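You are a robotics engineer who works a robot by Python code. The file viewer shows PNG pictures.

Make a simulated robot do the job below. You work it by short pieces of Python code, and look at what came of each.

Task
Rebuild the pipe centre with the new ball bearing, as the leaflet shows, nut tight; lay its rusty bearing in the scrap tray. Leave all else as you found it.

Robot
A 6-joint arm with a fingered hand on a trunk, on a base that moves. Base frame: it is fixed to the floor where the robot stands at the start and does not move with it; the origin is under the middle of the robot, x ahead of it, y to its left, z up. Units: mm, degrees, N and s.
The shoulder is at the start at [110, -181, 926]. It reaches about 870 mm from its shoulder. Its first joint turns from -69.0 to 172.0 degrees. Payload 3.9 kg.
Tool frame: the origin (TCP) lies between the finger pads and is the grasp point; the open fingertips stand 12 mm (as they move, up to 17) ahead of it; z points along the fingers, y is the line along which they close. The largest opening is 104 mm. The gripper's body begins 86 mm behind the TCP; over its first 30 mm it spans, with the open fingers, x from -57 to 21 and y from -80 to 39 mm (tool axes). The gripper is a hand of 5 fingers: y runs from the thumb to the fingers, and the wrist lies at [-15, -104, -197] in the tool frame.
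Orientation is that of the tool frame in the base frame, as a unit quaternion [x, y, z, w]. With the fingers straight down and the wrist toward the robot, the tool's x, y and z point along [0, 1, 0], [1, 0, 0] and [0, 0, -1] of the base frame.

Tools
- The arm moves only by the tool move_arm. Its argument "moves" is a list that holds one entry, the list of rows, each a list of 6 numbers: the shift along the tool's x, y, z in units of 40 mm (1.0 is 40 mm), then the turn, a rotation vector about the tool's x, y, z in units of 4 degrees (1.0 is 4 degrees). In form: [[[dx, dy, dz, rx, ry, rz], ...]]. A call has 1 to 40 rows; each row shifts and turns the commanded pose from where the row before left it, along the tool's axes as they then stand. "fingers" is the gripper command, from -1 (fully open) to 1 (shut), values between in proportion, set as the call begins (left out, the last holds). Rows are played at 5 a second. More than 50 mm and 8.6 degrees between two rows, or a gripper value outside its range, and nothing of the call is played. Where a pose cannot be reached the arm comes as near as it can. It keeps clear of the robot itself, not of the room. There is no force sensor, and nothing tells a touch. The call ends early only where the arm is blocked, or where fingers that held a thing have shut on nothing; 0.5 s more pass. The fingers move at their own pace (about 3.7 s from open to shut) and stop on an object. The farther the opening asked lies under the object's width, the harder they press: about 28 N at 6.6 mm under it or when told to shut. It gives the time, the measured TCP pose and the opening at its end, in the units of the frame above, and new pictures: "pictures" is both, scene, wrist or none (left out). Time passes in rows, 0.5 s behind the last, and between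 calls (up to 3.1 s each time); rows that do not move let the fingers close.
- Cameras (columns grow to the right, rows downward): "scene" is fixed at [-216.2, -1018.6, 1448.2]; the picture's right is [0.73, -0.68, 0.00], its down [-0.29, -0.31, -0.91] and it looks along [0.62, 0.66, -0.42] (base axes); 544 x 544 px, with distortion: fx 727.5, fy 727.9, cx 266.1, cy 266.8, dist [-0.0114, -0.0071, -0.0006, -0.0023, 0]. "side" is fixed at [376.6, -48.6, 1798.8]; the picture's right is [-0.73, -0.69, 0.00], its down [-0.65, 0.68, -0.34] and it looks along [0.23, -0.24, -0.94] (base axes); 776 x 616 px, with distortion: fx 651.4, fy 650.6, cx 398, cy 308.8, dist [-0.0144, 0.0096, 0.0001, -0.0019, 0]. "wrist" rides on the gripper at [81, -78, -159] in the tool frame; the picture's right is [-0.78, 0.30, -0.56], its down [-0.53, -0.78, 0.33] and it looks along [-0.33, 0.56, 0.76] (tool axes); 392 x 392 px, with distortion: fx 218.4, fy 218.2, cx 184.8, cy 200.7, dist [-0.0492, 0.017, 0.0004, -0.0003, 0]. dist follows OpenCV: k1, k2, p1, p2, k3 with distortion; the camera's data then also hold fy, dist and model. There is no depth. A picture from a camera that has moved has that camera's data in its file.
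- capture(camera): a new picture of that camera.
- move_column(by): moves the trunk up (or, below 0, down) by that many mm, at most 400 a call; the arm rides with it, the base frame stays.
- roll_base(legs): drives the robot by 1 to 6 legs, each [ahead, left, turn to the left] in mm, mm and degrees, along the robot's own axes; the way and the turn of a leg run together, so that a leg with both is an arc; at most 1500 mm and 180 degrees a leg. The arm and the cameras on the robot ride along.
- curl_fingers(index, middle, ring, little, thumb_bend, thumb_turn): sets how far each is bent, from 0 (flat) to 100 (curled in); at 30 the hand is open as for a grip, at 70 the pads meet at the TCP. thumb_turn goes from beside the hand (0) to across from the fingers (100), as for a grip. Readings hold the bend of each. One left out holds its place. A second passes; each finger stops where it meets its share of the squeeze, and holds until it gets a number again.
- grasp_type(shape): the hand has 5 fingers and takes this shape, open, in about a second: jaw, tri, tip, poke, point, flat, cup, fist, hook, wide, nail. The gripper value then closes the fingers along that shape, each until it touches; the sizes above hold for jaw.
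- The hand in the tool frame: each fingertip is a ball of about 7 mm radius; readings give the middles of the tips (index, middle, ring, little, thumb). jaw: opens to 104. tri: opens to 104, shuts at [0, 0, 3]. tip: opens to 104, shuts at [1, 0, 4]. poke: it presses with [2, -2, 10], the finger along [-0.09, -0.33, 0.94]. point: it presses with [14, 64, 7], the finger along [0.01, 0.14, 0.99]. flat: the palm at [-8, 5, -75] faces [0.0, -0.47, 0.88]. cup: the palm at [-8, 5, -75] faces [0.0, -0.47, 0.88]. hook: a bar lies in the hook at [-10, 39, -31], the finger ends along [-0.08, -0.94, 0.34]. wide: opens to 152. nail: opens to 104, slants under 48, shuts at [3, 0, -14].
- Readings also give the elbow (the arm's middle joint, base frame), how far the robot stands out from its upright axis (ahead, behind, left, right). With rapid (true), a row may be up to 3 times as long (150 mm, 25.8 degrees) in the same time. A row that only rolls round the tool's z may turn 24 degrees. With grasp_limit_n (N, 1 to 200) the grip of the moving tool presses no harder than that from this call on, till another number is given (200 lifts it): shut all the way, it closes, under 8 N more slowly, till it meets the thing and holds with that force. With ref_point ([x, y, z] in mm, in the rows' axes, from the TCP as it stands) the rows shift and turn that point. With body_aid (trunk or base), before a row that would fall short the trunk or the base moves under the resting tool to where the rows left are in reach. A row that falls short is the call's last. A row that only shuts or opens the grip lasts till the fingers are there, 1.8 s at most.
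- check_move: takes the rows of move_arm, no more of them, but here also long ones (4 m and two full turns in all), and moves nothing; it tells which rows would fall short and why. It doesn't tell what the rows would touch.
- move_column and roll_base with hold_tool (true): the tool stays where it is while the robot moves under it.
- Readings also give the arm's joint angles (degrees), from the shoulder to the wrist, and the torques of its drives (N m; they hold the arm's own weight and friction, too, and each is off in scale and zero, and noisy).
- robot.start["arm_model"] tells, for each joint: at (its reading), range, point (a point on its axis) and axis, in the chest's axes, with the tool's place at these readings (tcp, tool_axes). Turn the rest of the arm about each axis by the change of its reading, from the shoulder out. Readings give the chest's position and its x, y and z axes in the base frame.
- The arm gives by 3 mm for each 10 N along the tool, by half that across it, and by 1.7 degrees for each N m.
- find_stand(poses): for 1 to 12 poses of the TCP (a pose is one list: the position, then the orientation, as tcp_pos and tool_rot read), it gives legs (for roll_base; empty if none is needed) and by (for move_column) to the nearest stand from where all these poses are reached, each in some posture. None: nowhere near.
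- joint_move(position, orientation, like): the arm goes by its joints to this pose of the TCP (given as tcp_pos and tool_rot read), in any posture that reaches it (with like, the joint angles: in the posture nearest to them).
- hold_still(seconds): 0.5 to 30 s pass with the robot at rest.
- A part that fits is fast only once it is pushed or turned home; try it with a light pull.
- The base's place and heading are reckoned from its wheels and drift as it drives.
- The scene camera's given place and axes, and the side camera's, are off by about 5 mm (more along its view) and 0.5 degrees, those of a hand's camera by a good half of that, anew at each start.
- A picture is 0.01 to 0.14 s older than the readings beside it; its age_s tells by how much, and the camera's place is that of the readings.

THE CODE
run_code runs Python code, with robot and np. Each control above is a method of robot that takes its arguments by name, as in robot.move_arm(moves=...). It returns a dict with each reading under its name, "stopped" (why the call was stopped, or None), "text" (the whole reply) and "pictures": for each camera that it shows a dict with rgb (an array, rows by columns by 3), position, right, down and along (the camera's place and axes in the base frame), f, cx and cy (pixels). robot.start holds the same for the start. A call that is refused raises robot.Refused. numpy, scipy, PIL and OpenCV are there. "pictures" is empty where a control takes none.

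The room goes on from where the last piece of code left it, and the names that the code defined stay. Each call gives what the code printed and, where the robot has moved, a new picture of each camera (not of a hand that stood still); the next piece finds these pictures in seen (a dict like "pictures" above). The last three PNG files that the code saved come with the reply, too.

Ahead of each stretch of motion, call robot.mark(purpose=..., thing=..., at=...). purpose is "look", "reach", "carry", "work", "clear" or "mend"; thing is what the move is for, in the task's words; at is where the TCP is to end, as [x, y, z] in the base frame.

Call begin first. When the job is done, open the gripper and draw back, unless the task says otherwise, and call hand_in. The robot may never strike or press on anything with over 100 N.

Request:
begin()

```text
The code runs in /workdir/runs/start0.
clock: 0.0
tcp_pos: [258.0, -359.3, 1040.0]
tool_rot: [0.707, 0.707, 0.001, 0.0]
grip_width: 103.9
shape: jaw
bend: [30.0, 30.0, 30.0, 30.0, 30.0, 97.0]
fingertips: [[6.1, 58.1, 3.6], [-10.5, 59.1, 4.0], [-28.1, 58.2, 0.2], [-42.8, 57.7, -19.0], [1.0, -59.0, 2.5]]
joint angles: [94.2, 120.1, 0.0, 129.9, 133.5, -99.8, 34.1]
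joint torques: [-2.33, 3.08, -0.42, -4.67, -1.05, 0.66, 0.05]
elbow: [-37.2, -466.5, 1009.5]
trunk travel left (down, up): [-66.0, 392.0]
robot x, y, heading: [0.2, -1.5, -0.3]
stands out: [333.0, 284.0, 284.0, 552.0]
chest position: [74.2, -3.3, 941.3]
chest axes: [[0.922, 0.0014, -0.3872], [0.0, 1.0, 0.0036], [0.3872, -0.0033, 0.922]]
at 0 s; pictures: scene, wrist, side
```

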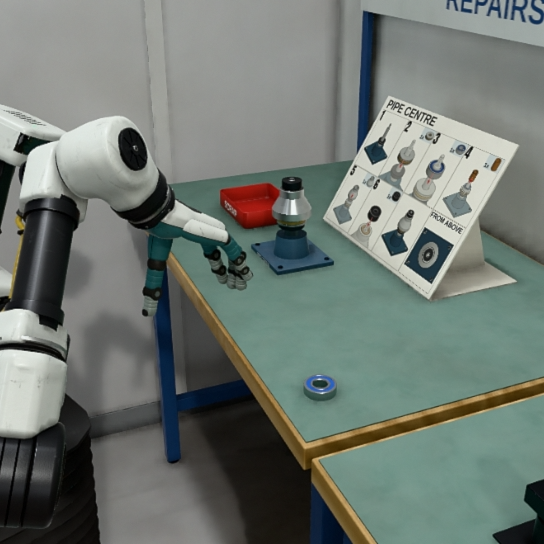

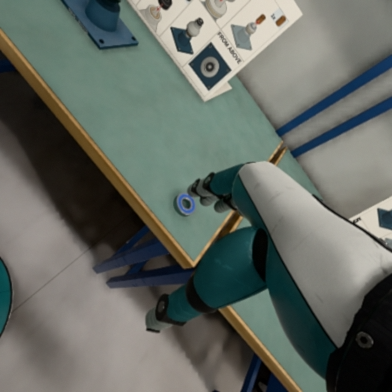

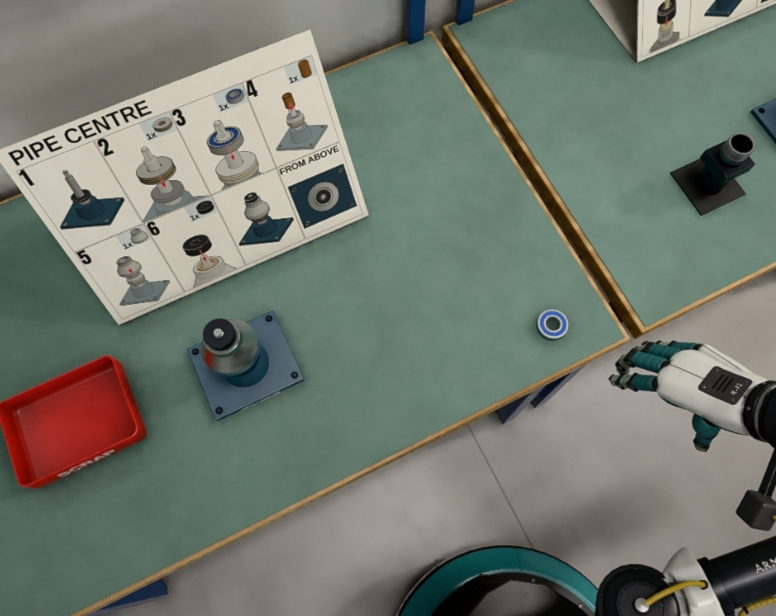

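```python
from PIL import Image
import cv2, json
print(robot.start.keys())
P=robot.start['pictures']
for k,v in P.items():
    print(k,{a:(b if a!='rgb' else b.shape) for a,b in v.items()})
print(robot.start['arm_model'])
def crop(p,box,s,name):
    im=Image.fromarray(p['rgb'] if isinstance(p,dict) else p).crop(box)
    im=im.resize((int(im.width*s),int(im.height*s)),Image.LANCZOS); im.save(name); return im
crop(P['side'],(0,20,380,330),4,'a.png')
crop(P['scene'],(310,85,530,310),6,'b.png')
crop(P['scene'],(210,160,350,290),8,'c.png')
```

```text
dict_keys(['stopped', 'text', 'clock', 'tcp_pos', 'tool_rot', 'grip_width', 'shape', 'bend', 'fingertips', 'joint angles', 'joint torques', 'elbow', 'trunk travel left (down, up)', 'robot x, y, heading', 'stands out', 'chest position', 'chest axes', 'pictures', 'arm_model'])
scene {'position': array([ -216.2, -1018.6,  1448.2]), 'right': array([ 0.7291, -0.6844,  0.    ]), 'down': array([-0.2875, -0.3062, -0.9075]), 'along': array([ 0.6211,  0.6617, -0.42  ]), 'f': 727.5, 'cx': 266.1, 'cy': 266.8, 'fy': 727.9, 'dist': array([-0.0114, -0.0071, -0.0006, -0.0023,  0.    ]), 'model': 'radial', 'age_s': 0.064, 'rgb': (544, 544, 3)}
wrist {'position': array([ 180.7, -279. , 1198.8]), 'right': array([ 0.2955, -0.7759,  0.5574]), 'down': array([-0.7771, -0.5346, -0.3321]), 'along': array([ 0.5557, -0.335 , -0.7609]), 'f': 218.4, 'cx': 184.8, 'cy': 200.7, 'fy': 218.2, 'dist': array([-0.0492,  0.017 ,  0.0004, -0.0003,  0.    ]), 'model': 'radial', 'age_s': 0.04, 'rgb': (392, 392, 3)}
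side {'position': array([ 376.6,  -48.6, 1798.8]), 'right': array([-0.7269, -0.6867,  0.    ]), 'down': array([-0.6466,  0.6844, -0.3369]), 'along': array([ 0.2314, -0.2449, -0.9415]), 'f': 651.4, 'cx': 398.0, 'cy': 308.8, 'fy': 650.6, 'dist': array([-0.0144,  0.0096,  0.0001, -0.0019,  0.    ]), 'model': 'radial', 'age_s': 0.063, 'rgb': (616, 776, 3)}
{'at': [94.21, 120.11, 0.0, 129.86, 133.51, -99.81, 34.12], 'range': [[-66.0, 170.0], [-23.0, 147.0], [0.0, 0.0], [2.0, 144.0], [-164.0, 164.0], [-115.0, 115.0], [-172.0, 172.0]], 'point': [[38.3, -108.3, 1.0], [38.2, -178.0, 1.2], [-11.6, -263.8, -2.2], [-130.0, -464.0, 19.6], [-117.3, -429.7, 114.3], [-45.6, -366.0, 306.8], [1.9, -366.3, 279.2]], 'axis': [[-0.0014, -1.0, 0.0033], [0.0746, -0.0034, -0.9972], [0.0, 0.0, 0.0], [-0.8619, 0.5027, -0.0662], [0.2642, 0.5567, 0.7876], [0.2796, -0.8257, 0.4899], [0.8646, -0.0053, -0.5025]], 'slides': [False, False, False, False, False, False, False], 'tcp': [127.2, -352.3, 165.5], 'tool_axes': [[0.0027, 1.0, -0.0059], [0.9216, -0.0002, 0.3881], [0.3881, -0.0065, -0.9216]]}
at 0 s; pictures: a.png, b.png, c.png
```

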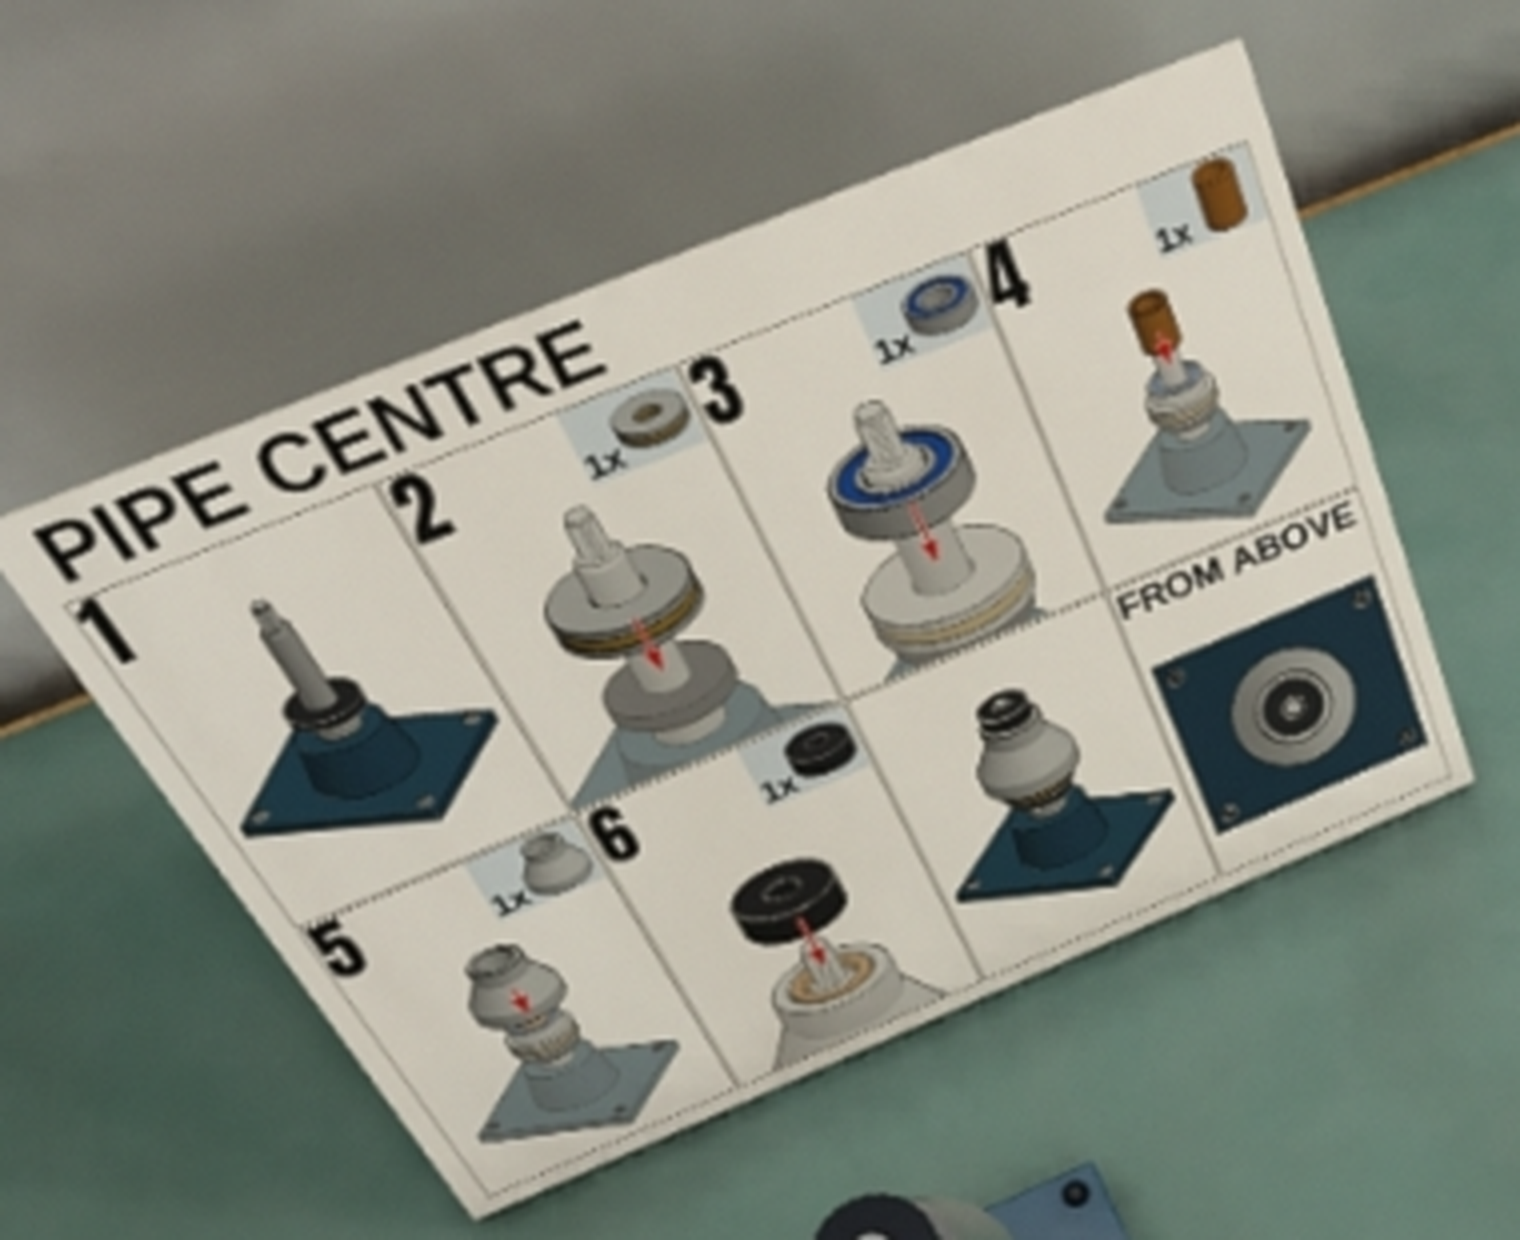

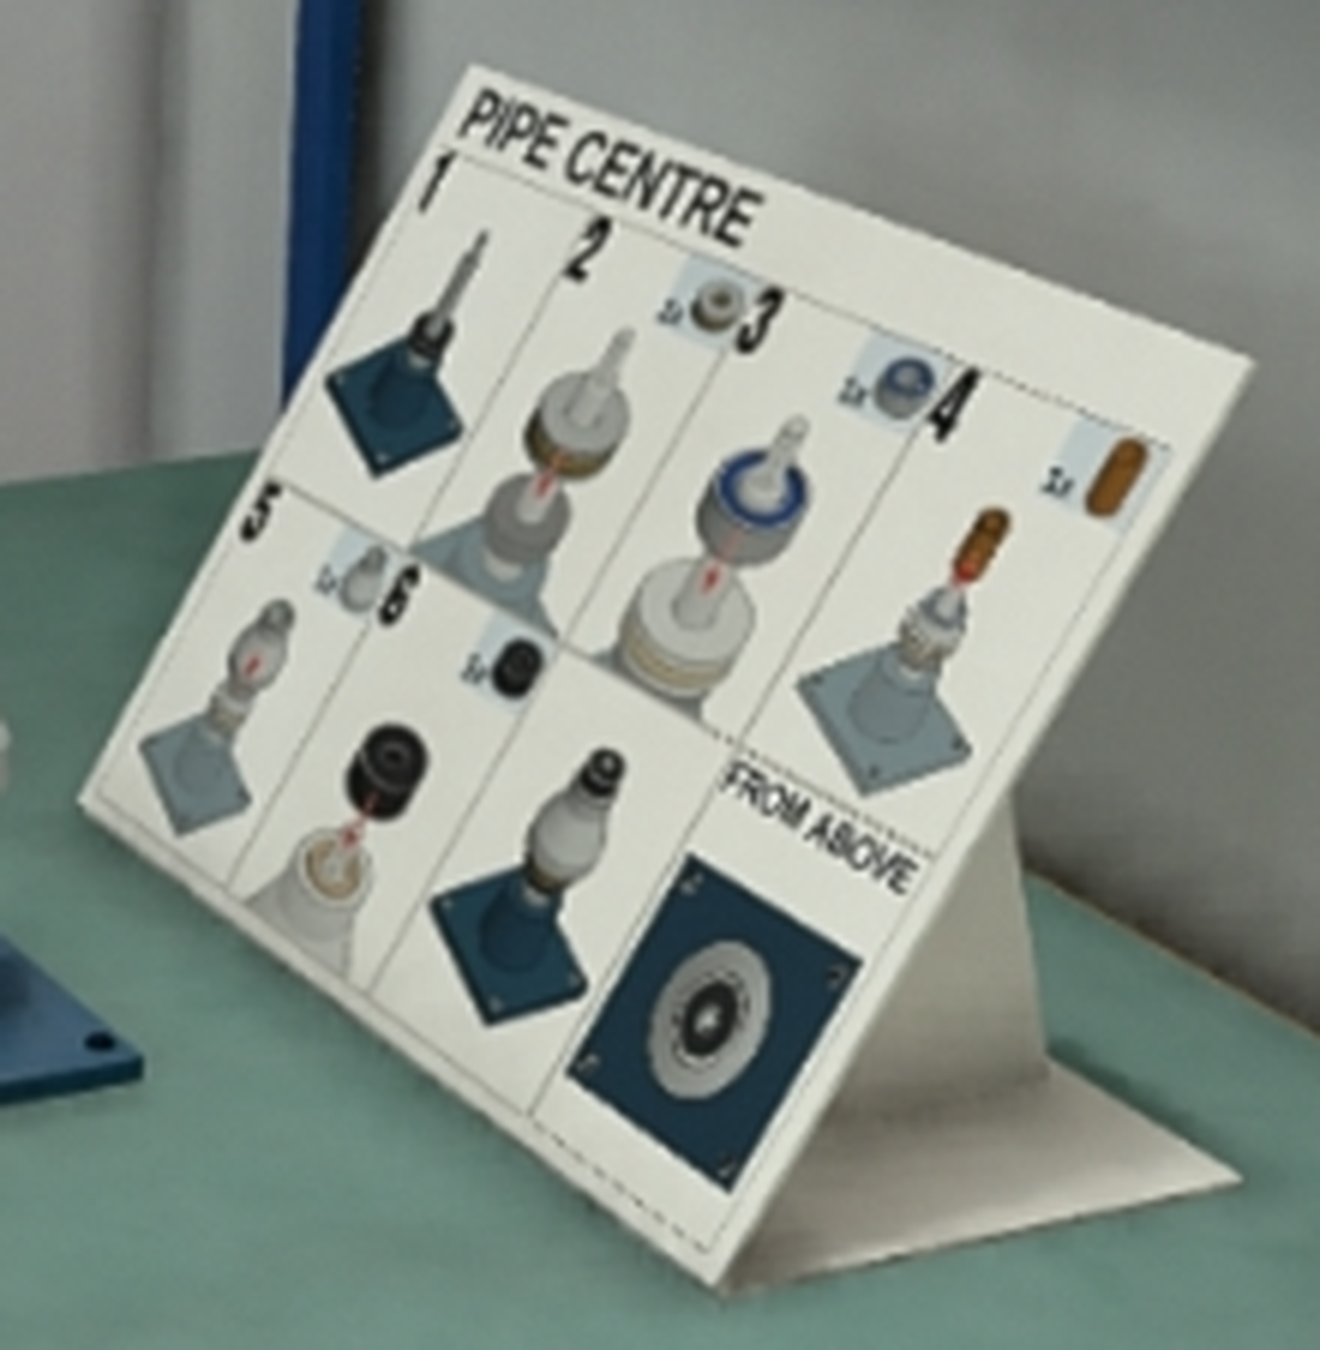

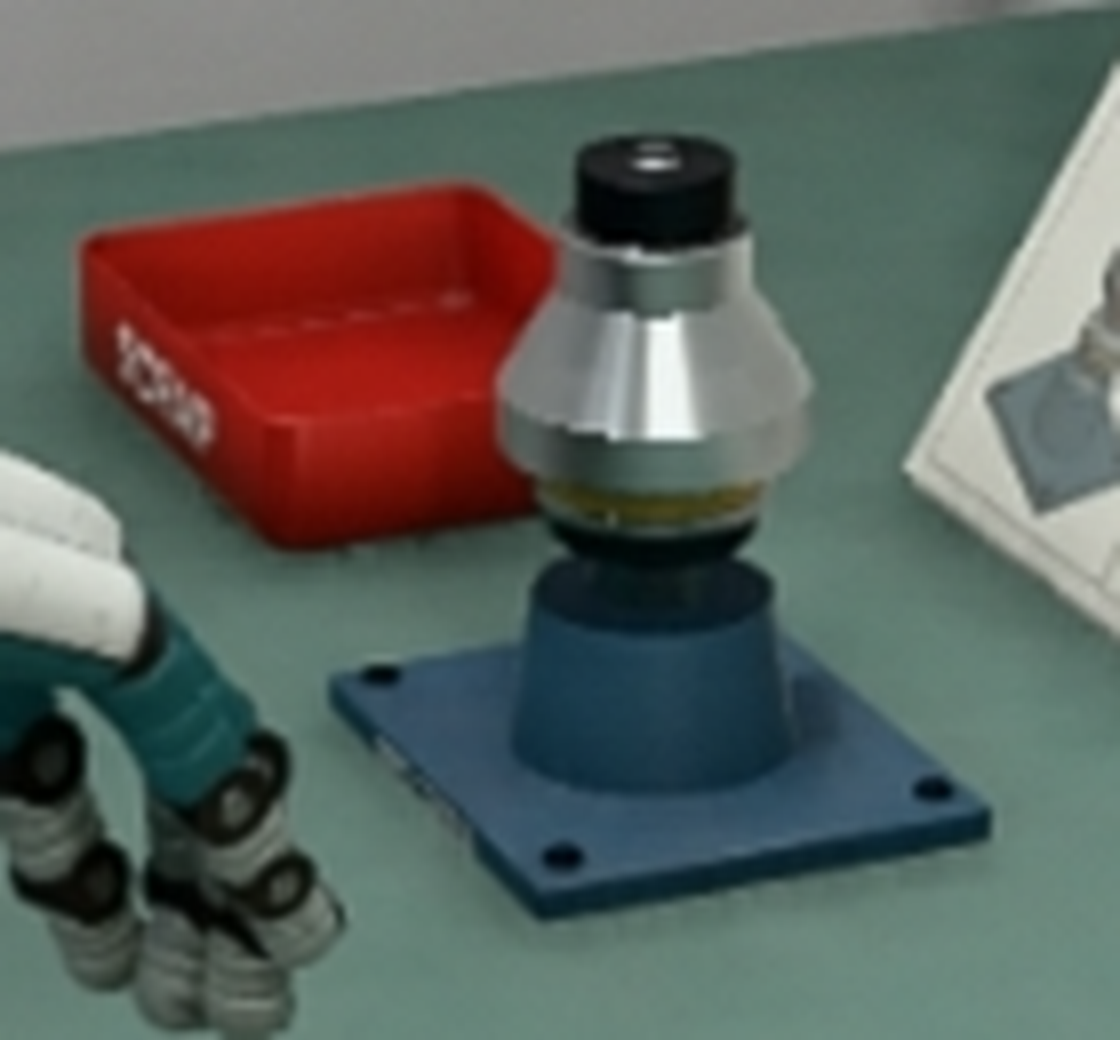

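```python
from scipy.spatial.transform import Rotation as Rot
from scipy.optimize import least_squares
def K(c): return np.array([[c['f'],0,c['cx']],[0,c['fy'],c['cy']],[0,0,1.]])
def RC(c):
    M=np.array([c['right'],c['down'],c['along']],float)
    u,s,vt=np.linalg.svd(M); return u@vt
def ray(c,uv):
    n=cv2.undistortPoints(np.array([[uv]],float),K(c),np.array(c['dist'],float))[0,0]
    d=RC(c).T@np.array([n[0],n[1],1.]); return np.array(c['position'],float),d/np.linalg.norm(d)
def proj(c,X):
    X=np.atleast_2d(np.array(X,float))
    Xc=(X-np.array(c['position']))@RC(c).T
    p,_=cv2.projectPoints(Xc,np.zeros(3),np.zeros(3),K(c),np.array(c['dist'],float))
    return p[:,0,:]
def onz(c,uv,z):
    o,d=ray(c,uv); return o+d*(z-o[2])/d[2]
def tri(*obs):
    A=np.zeros((3,3));b=np.zeros(3);rs=[]
    for c,uv in obs:
        o,d=ray(c,uv);M=np.eye(3)-np.outer(d,d);A+=M;b+=M@o;rs.append((o,M))
    X=np.linalg.solve(A,b)
    return X,[round(float(np.linalg.norm(M@(X-o))),1) for o,M in rs]
from PIL import ImageDraw
def zoom(p,box,s,name,pts=None,grid=10,gain=1.0,gamma=1.0):
    a=(p['rgb'] if isinstance(p,dict) else p).astype(float)
    a=np.clip(255*(np.clip(a*gain/255,0,1))**gamma,0,255).astype(np.uint8)
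    im=Image.fromarray(a).crop(box)
    im=im.resize((int(im.width*s),int(im.height*s)),Image.BICUBIC)
    d=ImageDraw.Draw(im)
    if grid:
        for x in range((box[0]//grid+1)*grid,box[2],grid):
            X=(x-box[0]+.5)*s; d.line([(X,0),(X,8)],fill=(255,255,0)); d.text((X-8,10),str(x),fill=(255,255,0))
        for y in range((box[1]//grid+1)*grid,box[3],grid):
            Y=(y-box[1]+.5)*s; d.line([(0,Y),(8,Y)],fill=(255,255,0)); d.text((10,Y-5),str(y),fill=(255,255,0))
    if pts is not None:
        for u,v in pts:
            X=(u-box[0]+.5)*s;Y=(v-box[1]+.5)*s
            d.ellipse([X-1.2,Y-1.2,X+1.2,Y+1.2],fill=(255,0,255))
    if name: im.save(name)
    return im
np.set_printoptions(precision=2,suppress=True,linewidth=160)
zoom(P['side'],(175,295,315,430),8,'a.png')
zoom(P['side'],(515,290,645,370),8,'b.png')
zoom(P['scene'],(280,360,360,480),8,'c.png')
```

```text
at 0 s; pictures: a.png, b.png, c.png
```

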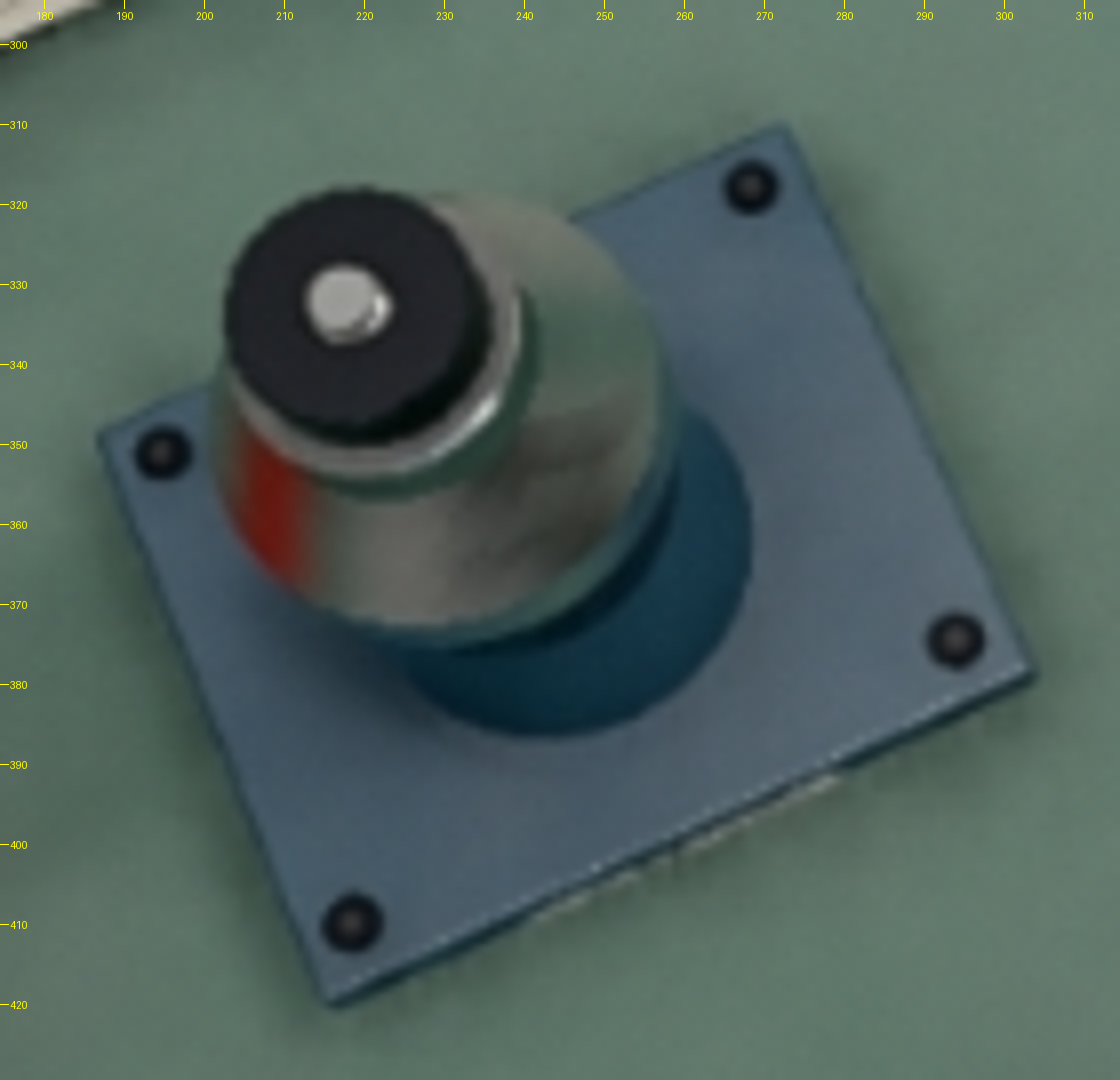

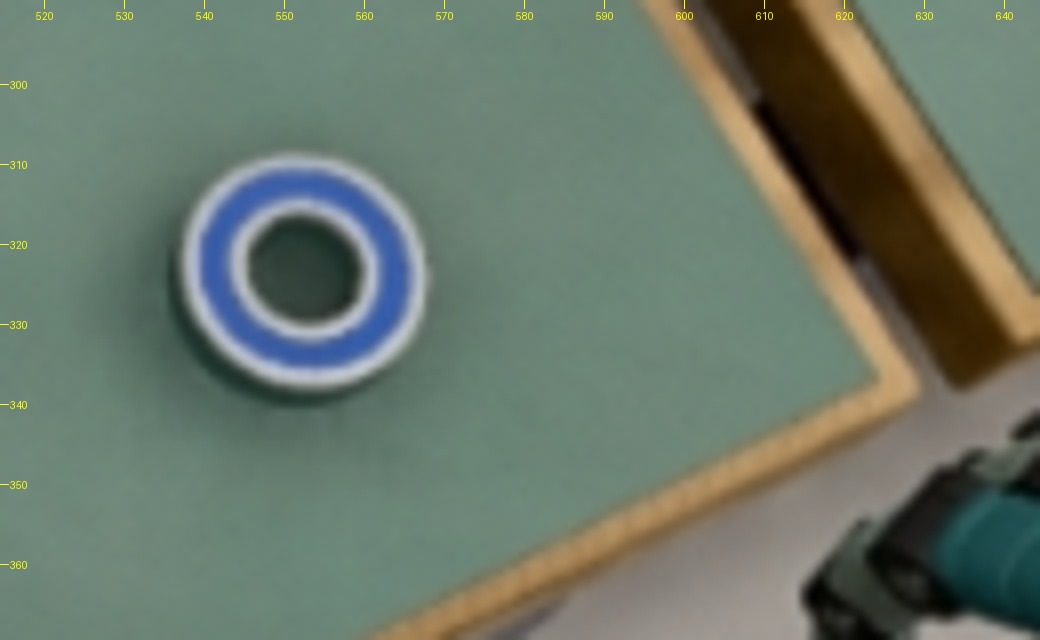

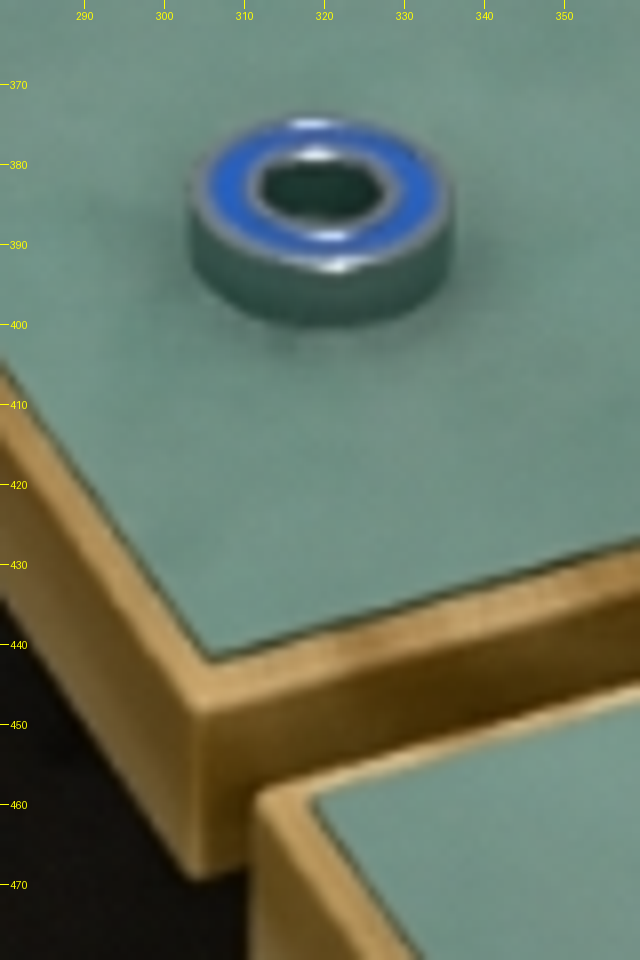

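```python
S,D,W=P['scene'],P['side'],P['wrist']
def cz(x,y): return (210+x/8-.5,160+y/8-.5)
def az(x,y): return (175+x/8-.5,295+y/8-.5)
corr={
'stud':(cz(655,150),az(343,300)),
'b1':(cz(381,673),az(352,922)),
'b2':(cz(562,854),az(956,640)),
'b3':(cz(933,787),az(751,187)),
'brg':((319.5,383.2),(552.6,323.1)),
'mat':((306,442.2),(624.4,336.4)),
'mat2':((318.2,459.2),(644,326.5)),
'leafBL':((310+78/6-.5,85+803/6-.5),(478/4-.5,20+1219/4-.5)),
'leafBR':((310+712/6-.5,85+1284/6-.5),(1474/4-.5,20+781/4-.5)),
'leafTR':((310+1252/6-.5,85+358/6-.5),(1241/4-.5,20+39/4-.5)),
}
for k,(a,b) in corr.items(): print(k,*tri((S,a),(D,b)))
zoom(S,(130,200,270,330),8,'a.png')
zoom(D,(600,325,776,465),7,'b.png')
zoom(W,(40,0,320,392),3,'c.png',grid=20)
```

```text
stud [ 720.6   -78.71 1016.61] [8.9, 8.9]
b1 [695.51  -6.85 867.17] [9.8, 9.8]
b2 [ 653.63 -117.24  866.91] [9.0, 9.0]
b3 [ 746.03 -151.66  866.54] [9.2, 9.2]
brg [ 424.4  -438.59  866.86] [5.6, 5.6]
mat [ 331.26 -503.21  851.71] [5.0, 5.0]
mat2 [ 318.64 -536.74  851.72] [4.8, 4.8]
leafBL [908.05   9.87 860.04] [11.0, 11.0]
leafBR [ 760.38 -383.17  859.38] [8.0, 8.0]
leafTR [ 903.05 -436.67 1118.96] [7.3, 7.3]
at 0 s; pictures: a.png, b.png, c.png
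```

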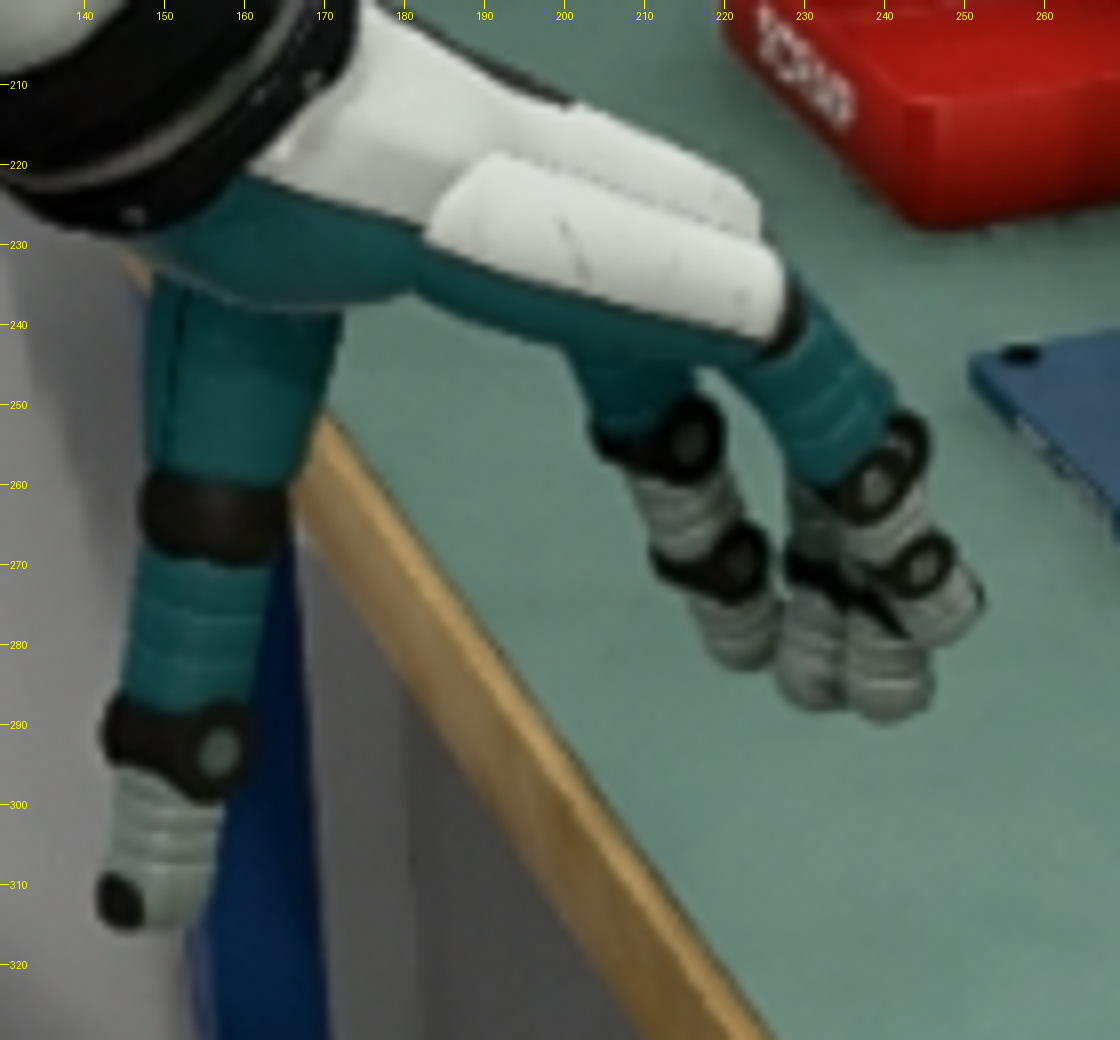

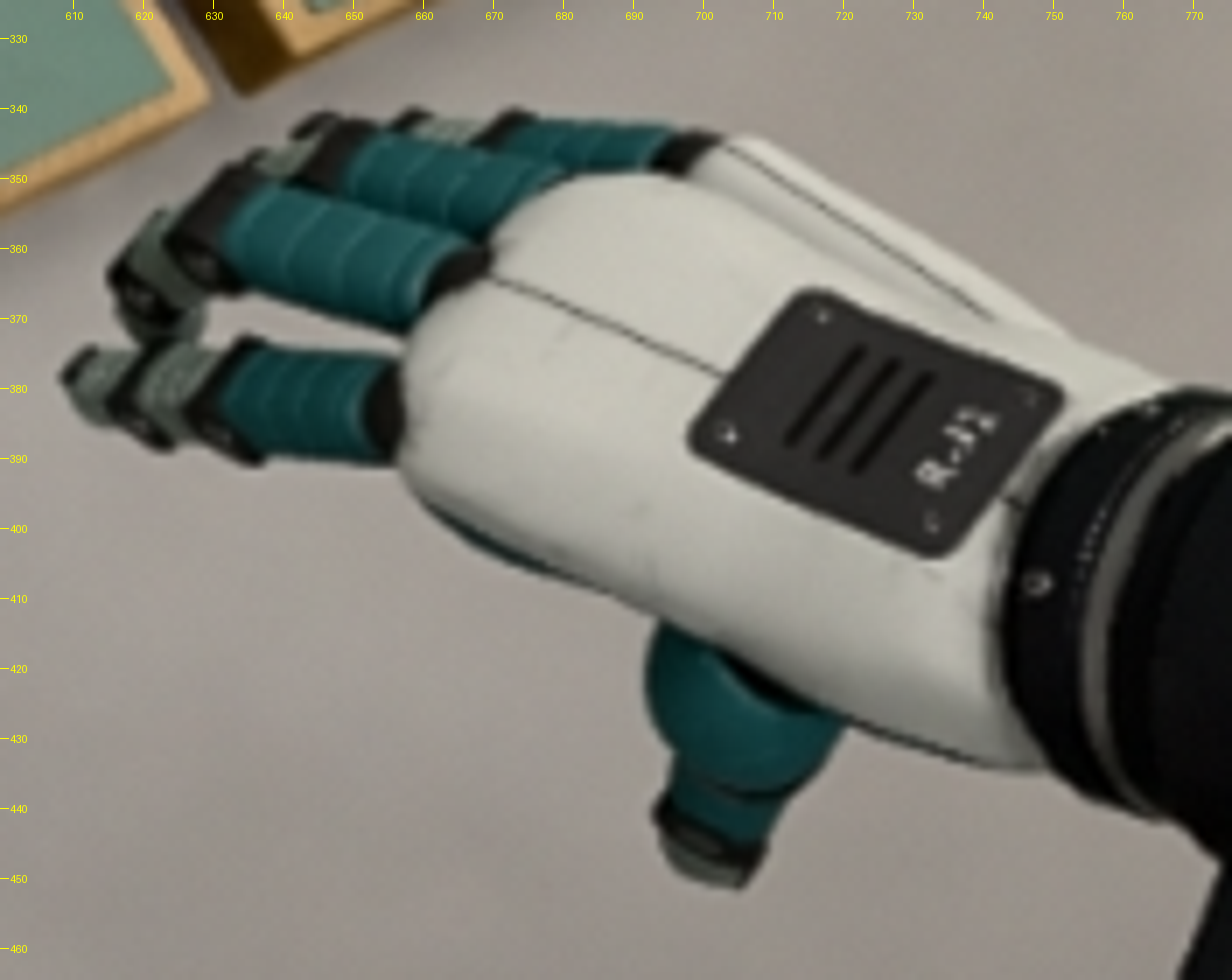

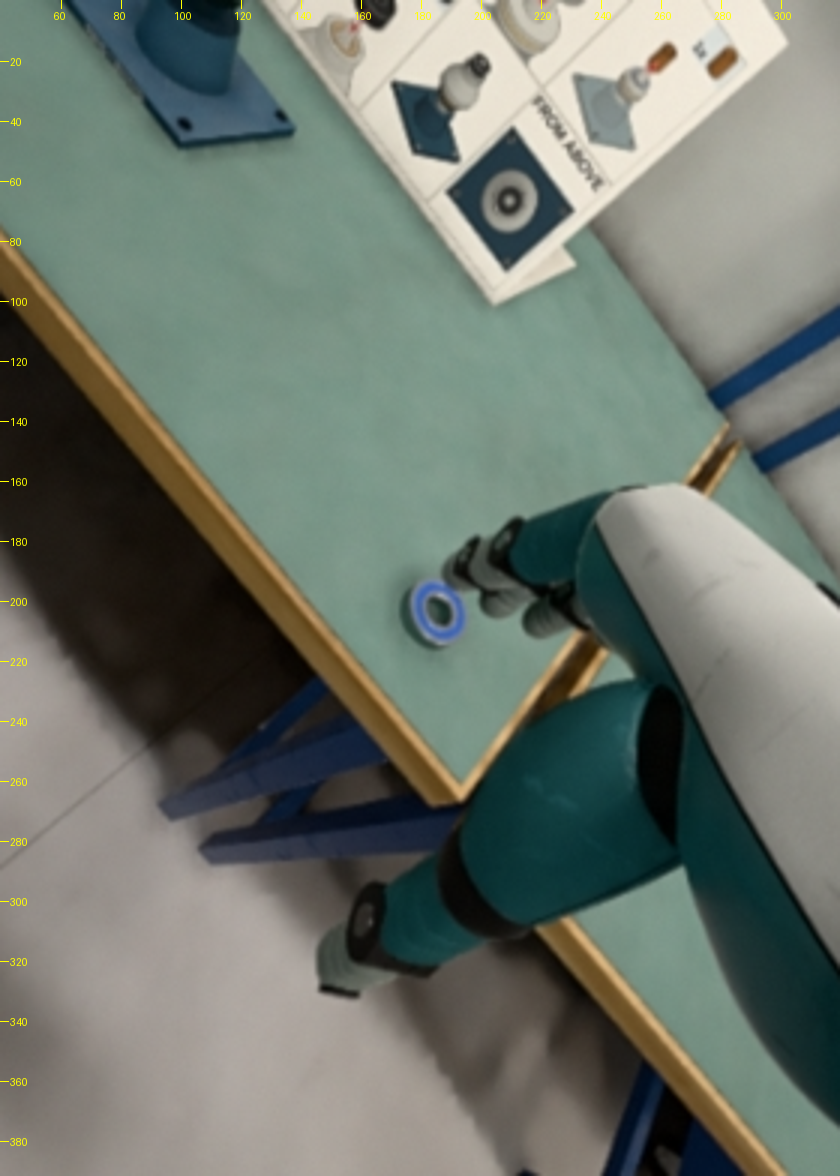

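```python
AM=robot.start['arm_model']
q0=np.array(AM['at']);PT=np.array(AM['point']);AX=np.array(AM['axis']);RG=np.array(AM['range'])
def fk(q,full=False):
    R=np.eye(3);t=np.zeros(3);pts=[]
    for i in range(7):
        pts.append(R@PT[i]+t)
        if i==2: continue
        a=AX[i]/np.linalg.norm(AX[i])
        Ri=Rot.from_rotvec(a*np.radians(q[i]-q0[i])).as_matrix()
        ti=PT[i]-Ri@PT[i]
        t=R@ti+t;R=R@Ri
    p=R@np.array(AM['tcp'])+t;Rt=R@np.array(AM['tool_axes']).T
    return (p,Rt,pts) if full else (p,Rt)
IDX=[0,1,3,4,5,6]
def ik(p,R,cp,cR,qi):
    pc=cR.T@(np.array(p)-cp);Rc=cR.T@R
    def f(x):
        q=np.zeros(7);q[IDX]=x;a,b=fk(q)
        return np.r_[a-pc,200*Rot.from_matrix(b@Rc.T).as_rotvec()]
    r=least_squares(f,np.clip(np.array(qi)[IDX],RG[IDX,0]+.01,RG[IDX,1]-.01),bounds=(RG[IDX,0],RG[IDX,1]),max_nfev=40)
    q=np.zeros(7);q[IDX]=r.x
    return q,np.linalg.norm(r.fun)
R0=np.array([[0,1,0],[1,0,0],[0,0,-1.]]).T
def Rz(a): return Rot.from_euler('z',a,degrees=True).as_matrix()
def RY(yaw): return Rz(yaw)@R0
def quat(R): return Rot.from_matrix(R).as_quat().tolist()
cp0=np.array(robot.start['chest position']);cR0=np.array(robot.start['chest axes']).T
def scan(p,cp,cR,verbose=False):
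    q,e=ik(p,RY(20),cp,cR,q0)
    if e>1: return None
    out={20:q};lo=hi=20
    for sg in (1,-1):
        qq=q
        for k in range(1,24):
            y=20+sg*10*k;q2,e=ik(p,RY(y),cp,cR,qq)
            if e>1 or np.abs(q2-qq).max()>50: break
            qq=q2;out[y]=qq
    if verbose:
        for y in sorted(out): print(y,out[y].round(0),(cR@fk(out[y],True)[2][3]+cp).round(0))
    return min(out),max(out),round(min(abs(v[5]) for v in out.values()))
print(scan([720,-79,1012],cp0,cR0,True))
for ys in [(0,60),(-30,0,60,120),(-60,0,60,120,180)]:
    poses=[[720,-79,1012]+quat(RY(y)) for y in ys]+[[720,-79,1110]+quat(RY(0)),[424,-438,868]+quat(RY(0)),[790,150,900]+quat(RY(30))]
    print(ys,robot.find_stand(poses=poses))
for uv in [(107,355),(147,432),(22,488),(0,400),(75,425)]: print(onz(D,uv,885))
for uv in [(624,336),(80,616),(430,38),(0,203)]: print(onz(D,uv,855))
```

```text
None
(0, 60) {'stopped': None, 'text': 'legs: None\nby: None', 'legs': None, 'by': None, 'pictures': {}}
(-30, 0, 60, 120) {'stopped': None, 'text': 'legs: None\nby: None', 'legs': None, 'by': None, 'pictures': {}}
(-60, 0, 60, 120, 180) {'stopped': None, 'text': 'legs: None\nby: None', 'legs': None, 'by': None, 'pictures': {}}
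[859.46  55.98 885.  ]
[730.1   87.18 885.  ]
[794.26 252.29 885.  ]
[917.22 201.86 885.  ]
[811.07 150.34 885.  ]
[ 328.37 -498.29  855.  ]
[617.01 306.82 855.  ]
[ 924.73 -713.86  855.  ]
[1208.18   18.93  855.  ]
at 0 s; pictures: scene, wrist, side
```

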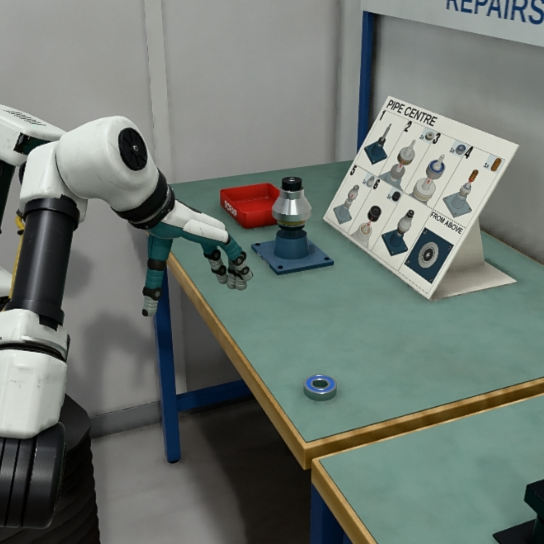

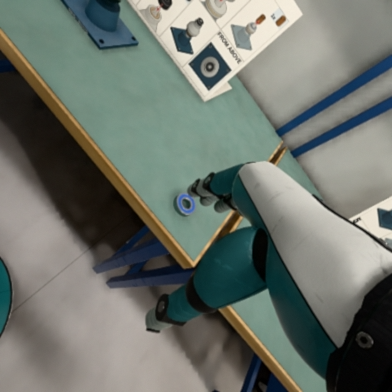

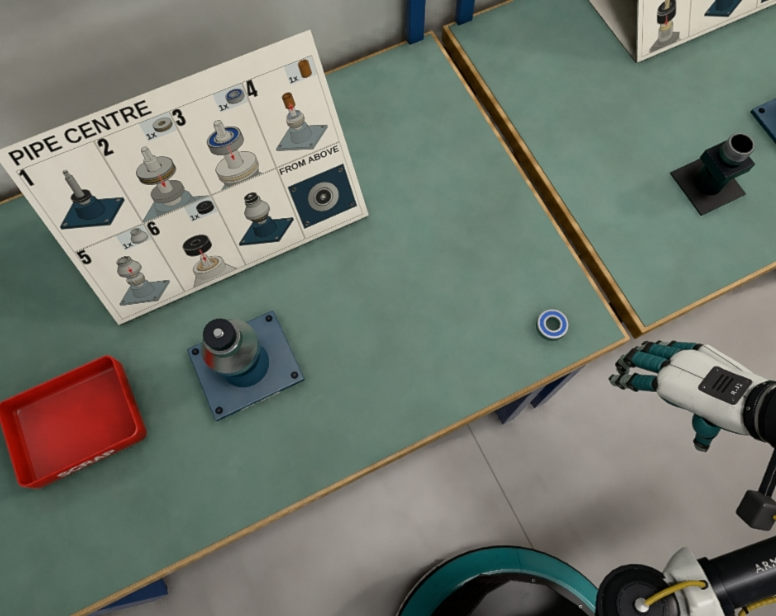

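```python
p,R=fk(q0);print(cR0@p+cp0,cR0@R)
rng=np.random.default_rng(0)
def allik(p,R,cp,cR,n=12):
    sols=[]
    for i in range(n):
        qi=q0 if i==0 else rng.uniform(RG[:,0],RG[:,1])
        q,e=ik(p,R,cp,cR,qi)
        if e<1 and not any(np.abs(q-s).max()<3 for s in sols): sols.append(q)
    return sols
for y in (-60,-30,0,20,40,60,90,120):
    print(y,[ (s.round(0)) for s in allik([720,-79,1012],RY(y),cp0,cR0)], ik([720,-79,1012],RY(y),cp0,cR0,q0))
for poses in [[[720,-79,1012]+quat(RY(y)) for y in ys] for ys in [(0,),(30,),(60,),(90,),(0,60),(0,60,120),(-30,30,90)]]+[[[790,150,900]+quat(RY(y))] for y in (30,60)]+[[[424,-438,868]+quat(RY(0))]]:
    print(np.array(poses)[:,:3].tolist(),robot.find_stand(poses=poses)['text'])
```

```text
[ 255.56 -355.97 1043.37] [[ 0.  1.  0.]
 [ 1. -0. -0.]
 [-0.  0. -1.]]
-60 [array([ 140.,  -12.,    0.,    6.,  149.,  107., -122.])] (array([ 11.4 , 147.  ,   0.  , 119.93,  27.65, -10.06, 172.  ]), np.float64(237.26358212554376))
-30 [array([ 117.,  -21.,    0.,   44.,  -28., -111.,   34.])] (array([ 10.82, 147.  ,   0.  , 110.88,   7.13,   3.28, 172.  ]), np.float64(196.83608076213528))
0 [array([ 114.,  -16.,    0.,   56.,  -10., -111.,   10.])] (array([ 11.89, 147.  ,   0.  , 109.03,  16.05,  11.59, 143.91]), np.float64(173.09600549803415))
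20 [array([ 115.,  -12.,    0.,   57.,    5., -112.,   -4.])] (array([  9.75, 147.  ,   0.  , 106.04,  30.47,  21.91, 115.95]), np.float64(165.89896959029716))
40 [array([ 118.,   -8.,    0.,   52.,   21., -112.,  -18.]), array([ 119.,    3.,    0.,   40., -155.,  106.,  150.])] (array([ 117.51,   -8.32,    0.  ,   51.77,   20.64, -112.37,  -17.72]), np.float64(1.264048637083428e-12))
60 [array([ 126.,   -5.,    0.,   34.,   33., -110.,  -36.]), array([ 131.,    4.,    0.,   10., -148.,   99.,  126.])] (array([ 125.64,   -5.21,    0.  ,   34.07,   32.74, -109.89,  -35.8 ]), np.float64(1.4495130012025168e-13))
90 [] (array([ 132.32,   -3.43,    0.  ,   18.77,   42.59, -111.85,  -63.29]), np.float64(28.241552492209763))
120 [] (array([ 137.27,   -4.48,    0.  ,    7.58,   43.25, -115.  ,  -91.41]), np.float64(65.82624489740438))
[[720.0, -79.0, 1012.0]] legs: [[75.0, 0.0, 0.0]]
by: 100.0
[[720.0, -79.0, 1012.0]] legs: [[75.0, 0.0, 0.0]]
by: 100.0
[[720.0, -79.0, 1012.0]] legs: [[75.0, 0.0, 0.0], [0.0, 0.0, 15.0]]
by: 100.0
[[720.0, -79.0, 1012.0]] legs: [[225.0, 150.0, 0.0]]
by: 100.0
[[720.0, -79.0, 1012.0], [720.0, -79.0, 1012.0]] legs: [[150.0, 75.0, 0.0]]
by: 200.0
[[720.0, -79.0, 1012.0], [720.0, -79.0, 1012.0], [720.0, -79.0, 1012.0]] legs: [[225.0, 75.0, 0.0], [0.0, 0.0, 15.0]]
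by: 0.0
[[720.0, -79.0, 1012.0], [720.0, -79.0, 1012.0], [720.0, -79.0, 1012.0]] legs: [[300.0, 225.0, 0.0]]
by: 0.0
[[790.0, 150.0, 900.0]] legs: [[75.0, 150.0, 0.0], [0.0, 0.0, 15.0]]
by: 0.0
[[790.0, 150.0, 900.0]] legs: [[225.0, 75.0, 0.0]]
by: 100.0
[[424.0, -438.0, 868.0]] legs: [[0.0, 0.0, -15.0]]
by: 0.0
at 0 s; pictures: scene, wrist, side
```

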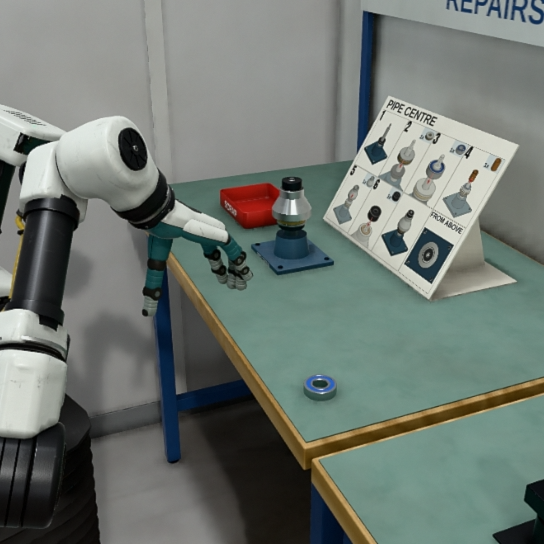

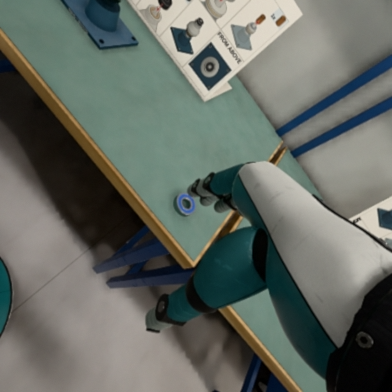

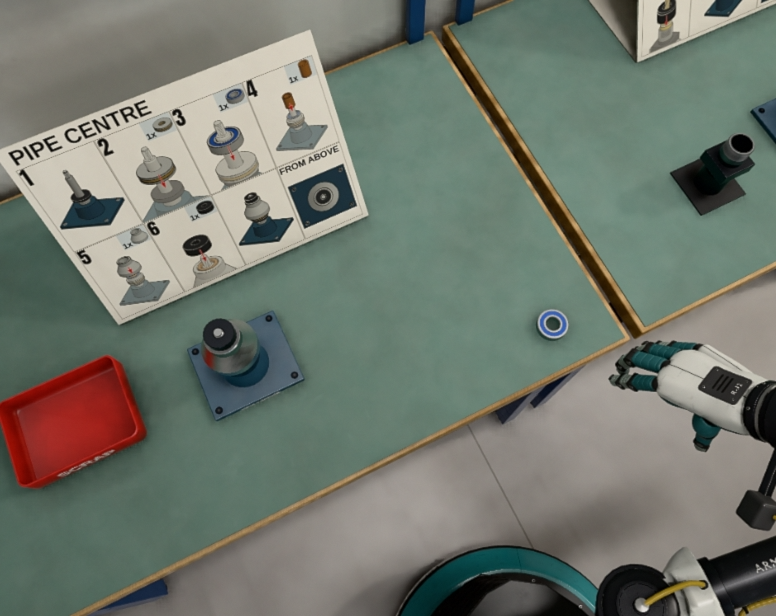

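```python
qn=np.array([60,0,0,80,0,-70,0.])
def scan(p,cp,cR,y0=10,verbose=False,m=4):
    q,e=ik(p,RY(y0),cp,cR,qn)
    ok=lambda q,e: e<1 and (q[IDX]>RG[IDX,0]+m).all() and (q[IDX]<RG[IDX,1]-m).all() and q[3]>28
    if not ok(q,e): return None
    out={y0:q}
    for sg in (1,-1):
        qq=q
        for k in range(1,24):
            y=y0+sg*10*k;q2,e=ik(p,RY(y),cp,cR,qq)
            if not ok(q2,e) or np.abs(q2-qq).max()>50: break
            qq=q2;out[y]=qq
    if verbose:
        for y in sorted(out): print(y,out[y].round(0),(cR@fk(out[y],True)[2][3]+cp).round(0))
    return min(out),max(out)
import time;t=time.time()
for h in (1240,1333):
  for (x,y,hd) in [(150,75,10),(150,150,0),(170,100,15),(190,150,0),(190,150,15),(140,0,25),(220,220,-10)]:
    cp=np.array([x,y,h]);cR=Rz(hd)
    print(h,(x,y,hd),'u',round(x*.942-y*.336),'nut',scan([720,-79,1010],cp,cR),'hi',scan([720,-79,1100],cp,cR),'tray',scan([795,125,875],cp,cR,20),'brg',scan([424,-438,868],cp,cR,-20))
print(time.time()-t)
```

```text
1240 (150, 75, 10) u 116 nut (-50, 70) hi None tray (20, 90) brg None
1240 (150, 150, 0) u 91 nut (-70, 50) hi None tray None brg None
1240 (170, 100, 15) u 127 nut (0, 90) hi None tray (-10, 120) brg None
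1240 (190, 150, 0) u 129 nut (-70, 50) hi None tray None brg None
1240 (190, 150, 15) u 129 nut (-10, 20) hi (10, 20) tray (-90, 110) brg None
1240 (140, 0, 25) u 132 nut (10, 100) hi None tray (-60, 100) brg None
1240 (220, 220, -10) u 133 nut (-80, 30) hi None tray None brg None
1333 (150, 75, 10) u 116 nut (-80, 90) hi (-60, 70) tray (10, 80) brg None
1333 (150, 150, 0) u 91 nut (-90, 80) hi (-70, 50) tray (20, 60) brg None
1333 (170, 100, 15) u 127 nut (-70, 100) hi (0, 90) tray (-60, 100) brg None
1333 (190, 150, 0) u 129 nut (-90, 70) hi (-70, 50) tray None brg None
1333 (190, 150, 15) u 129 nut (-60, 100) hi (-10, 20) tray (-90, 110) brg None
1333 (140, 0, 25) u 132 nut (-60, 110) hi (10, 100) tray (-40, 90) brg None
1333 (220, 220, -10) u 133 nut (-100, 60) hi (-80, 30) tray None brg (-20, -20)
4.634744644165039
at 0 s; pictures: none, as the robot has not moved
```

```python
def okyaws(p,cp,cR,ys=range(-100,101,20),m=5):
    o=[]
    for y in ys:
        q,e=ik(p,RY(y),cp,cR,qn)
        if e<1 and (q[IDX]>RG[IDX,0]+m).all() and (q[IDX]<RG[IDX,1]-m).all() and q[3]>28: o.append((y,int(q[1]),int(q[3])))
    return o
h=1320
for (x,y,hd) in [(150,0,10),(160,30,10),(170,50,5),(180,80,5),(150,-30,15),(150,0,15),(190,50,10),(190,100,0)]:
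    cp=np.array([x,y,h]);cR=Rz(hd)
    print(h,(x,y,hd),'u',round(x*.942-y*.336),'nut',scan([720,-79,1010],cp,cR),'hi',scan([720,-79,1090],cp,cR))
    print('   tray',okyaws([795,130,875],cp,cR));print('   brg',okyaws([424,-438,868],cp,cR))
```

```text
1320 (150, 0, 10) u 141 nut (-20, 80) hi (-10, 40)
   tray [(60, -15, 39)]
   brg [(-100, 55, 124)]
1320 (160, 30, 10) u 141 nut (-80, 80) hi (-40, 30)
   tray [(60, -14, 51), (80, -11, 32)]
   brg []
1320 (170, 50, 5) u 143 nut (-20, 70) hi (-10, 20)
   tray [(60, -17, 50), (80, -14, 30)]
   brg [(-100, 72, 121), (100, 95, 83)]
1320 (180, 80, 5) u 143 nut (-50, 70) hi (-40, 10)
   tray [(60, -15, 59), (80, -12, 44)]
   brg [(100, 89, 78)]
1320 (150, -30, 15) u 151 nut (-30, 80) hi (-20, 40)
   tray [(40, -17, 49), (60, -13, 42)]
   brg [(-100, 63, 129)]
1320 (150, 0, 15) u 141 nut (-70, 90) hi (-50, 60)
   tray [(40, -15, 55), (60, -11, 49), (80, -8, 29)]
   brg []
1320 (190, 50, 10) u 162 nut (-70, 80) hi None
   tray [(60, -14, 66), (80, -10, 55), (100, -9, 31)]
   brg []
1320 (190, 100, 0) u 145 nut (-20, 70) hi (-20, 10)
   tray [(80, -15, 43)]
   brg [(-100, 76, 116), (80, 83, 76), (100, 73, 76)]
at 0 s; pictures: none, as the robot has not moved
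```

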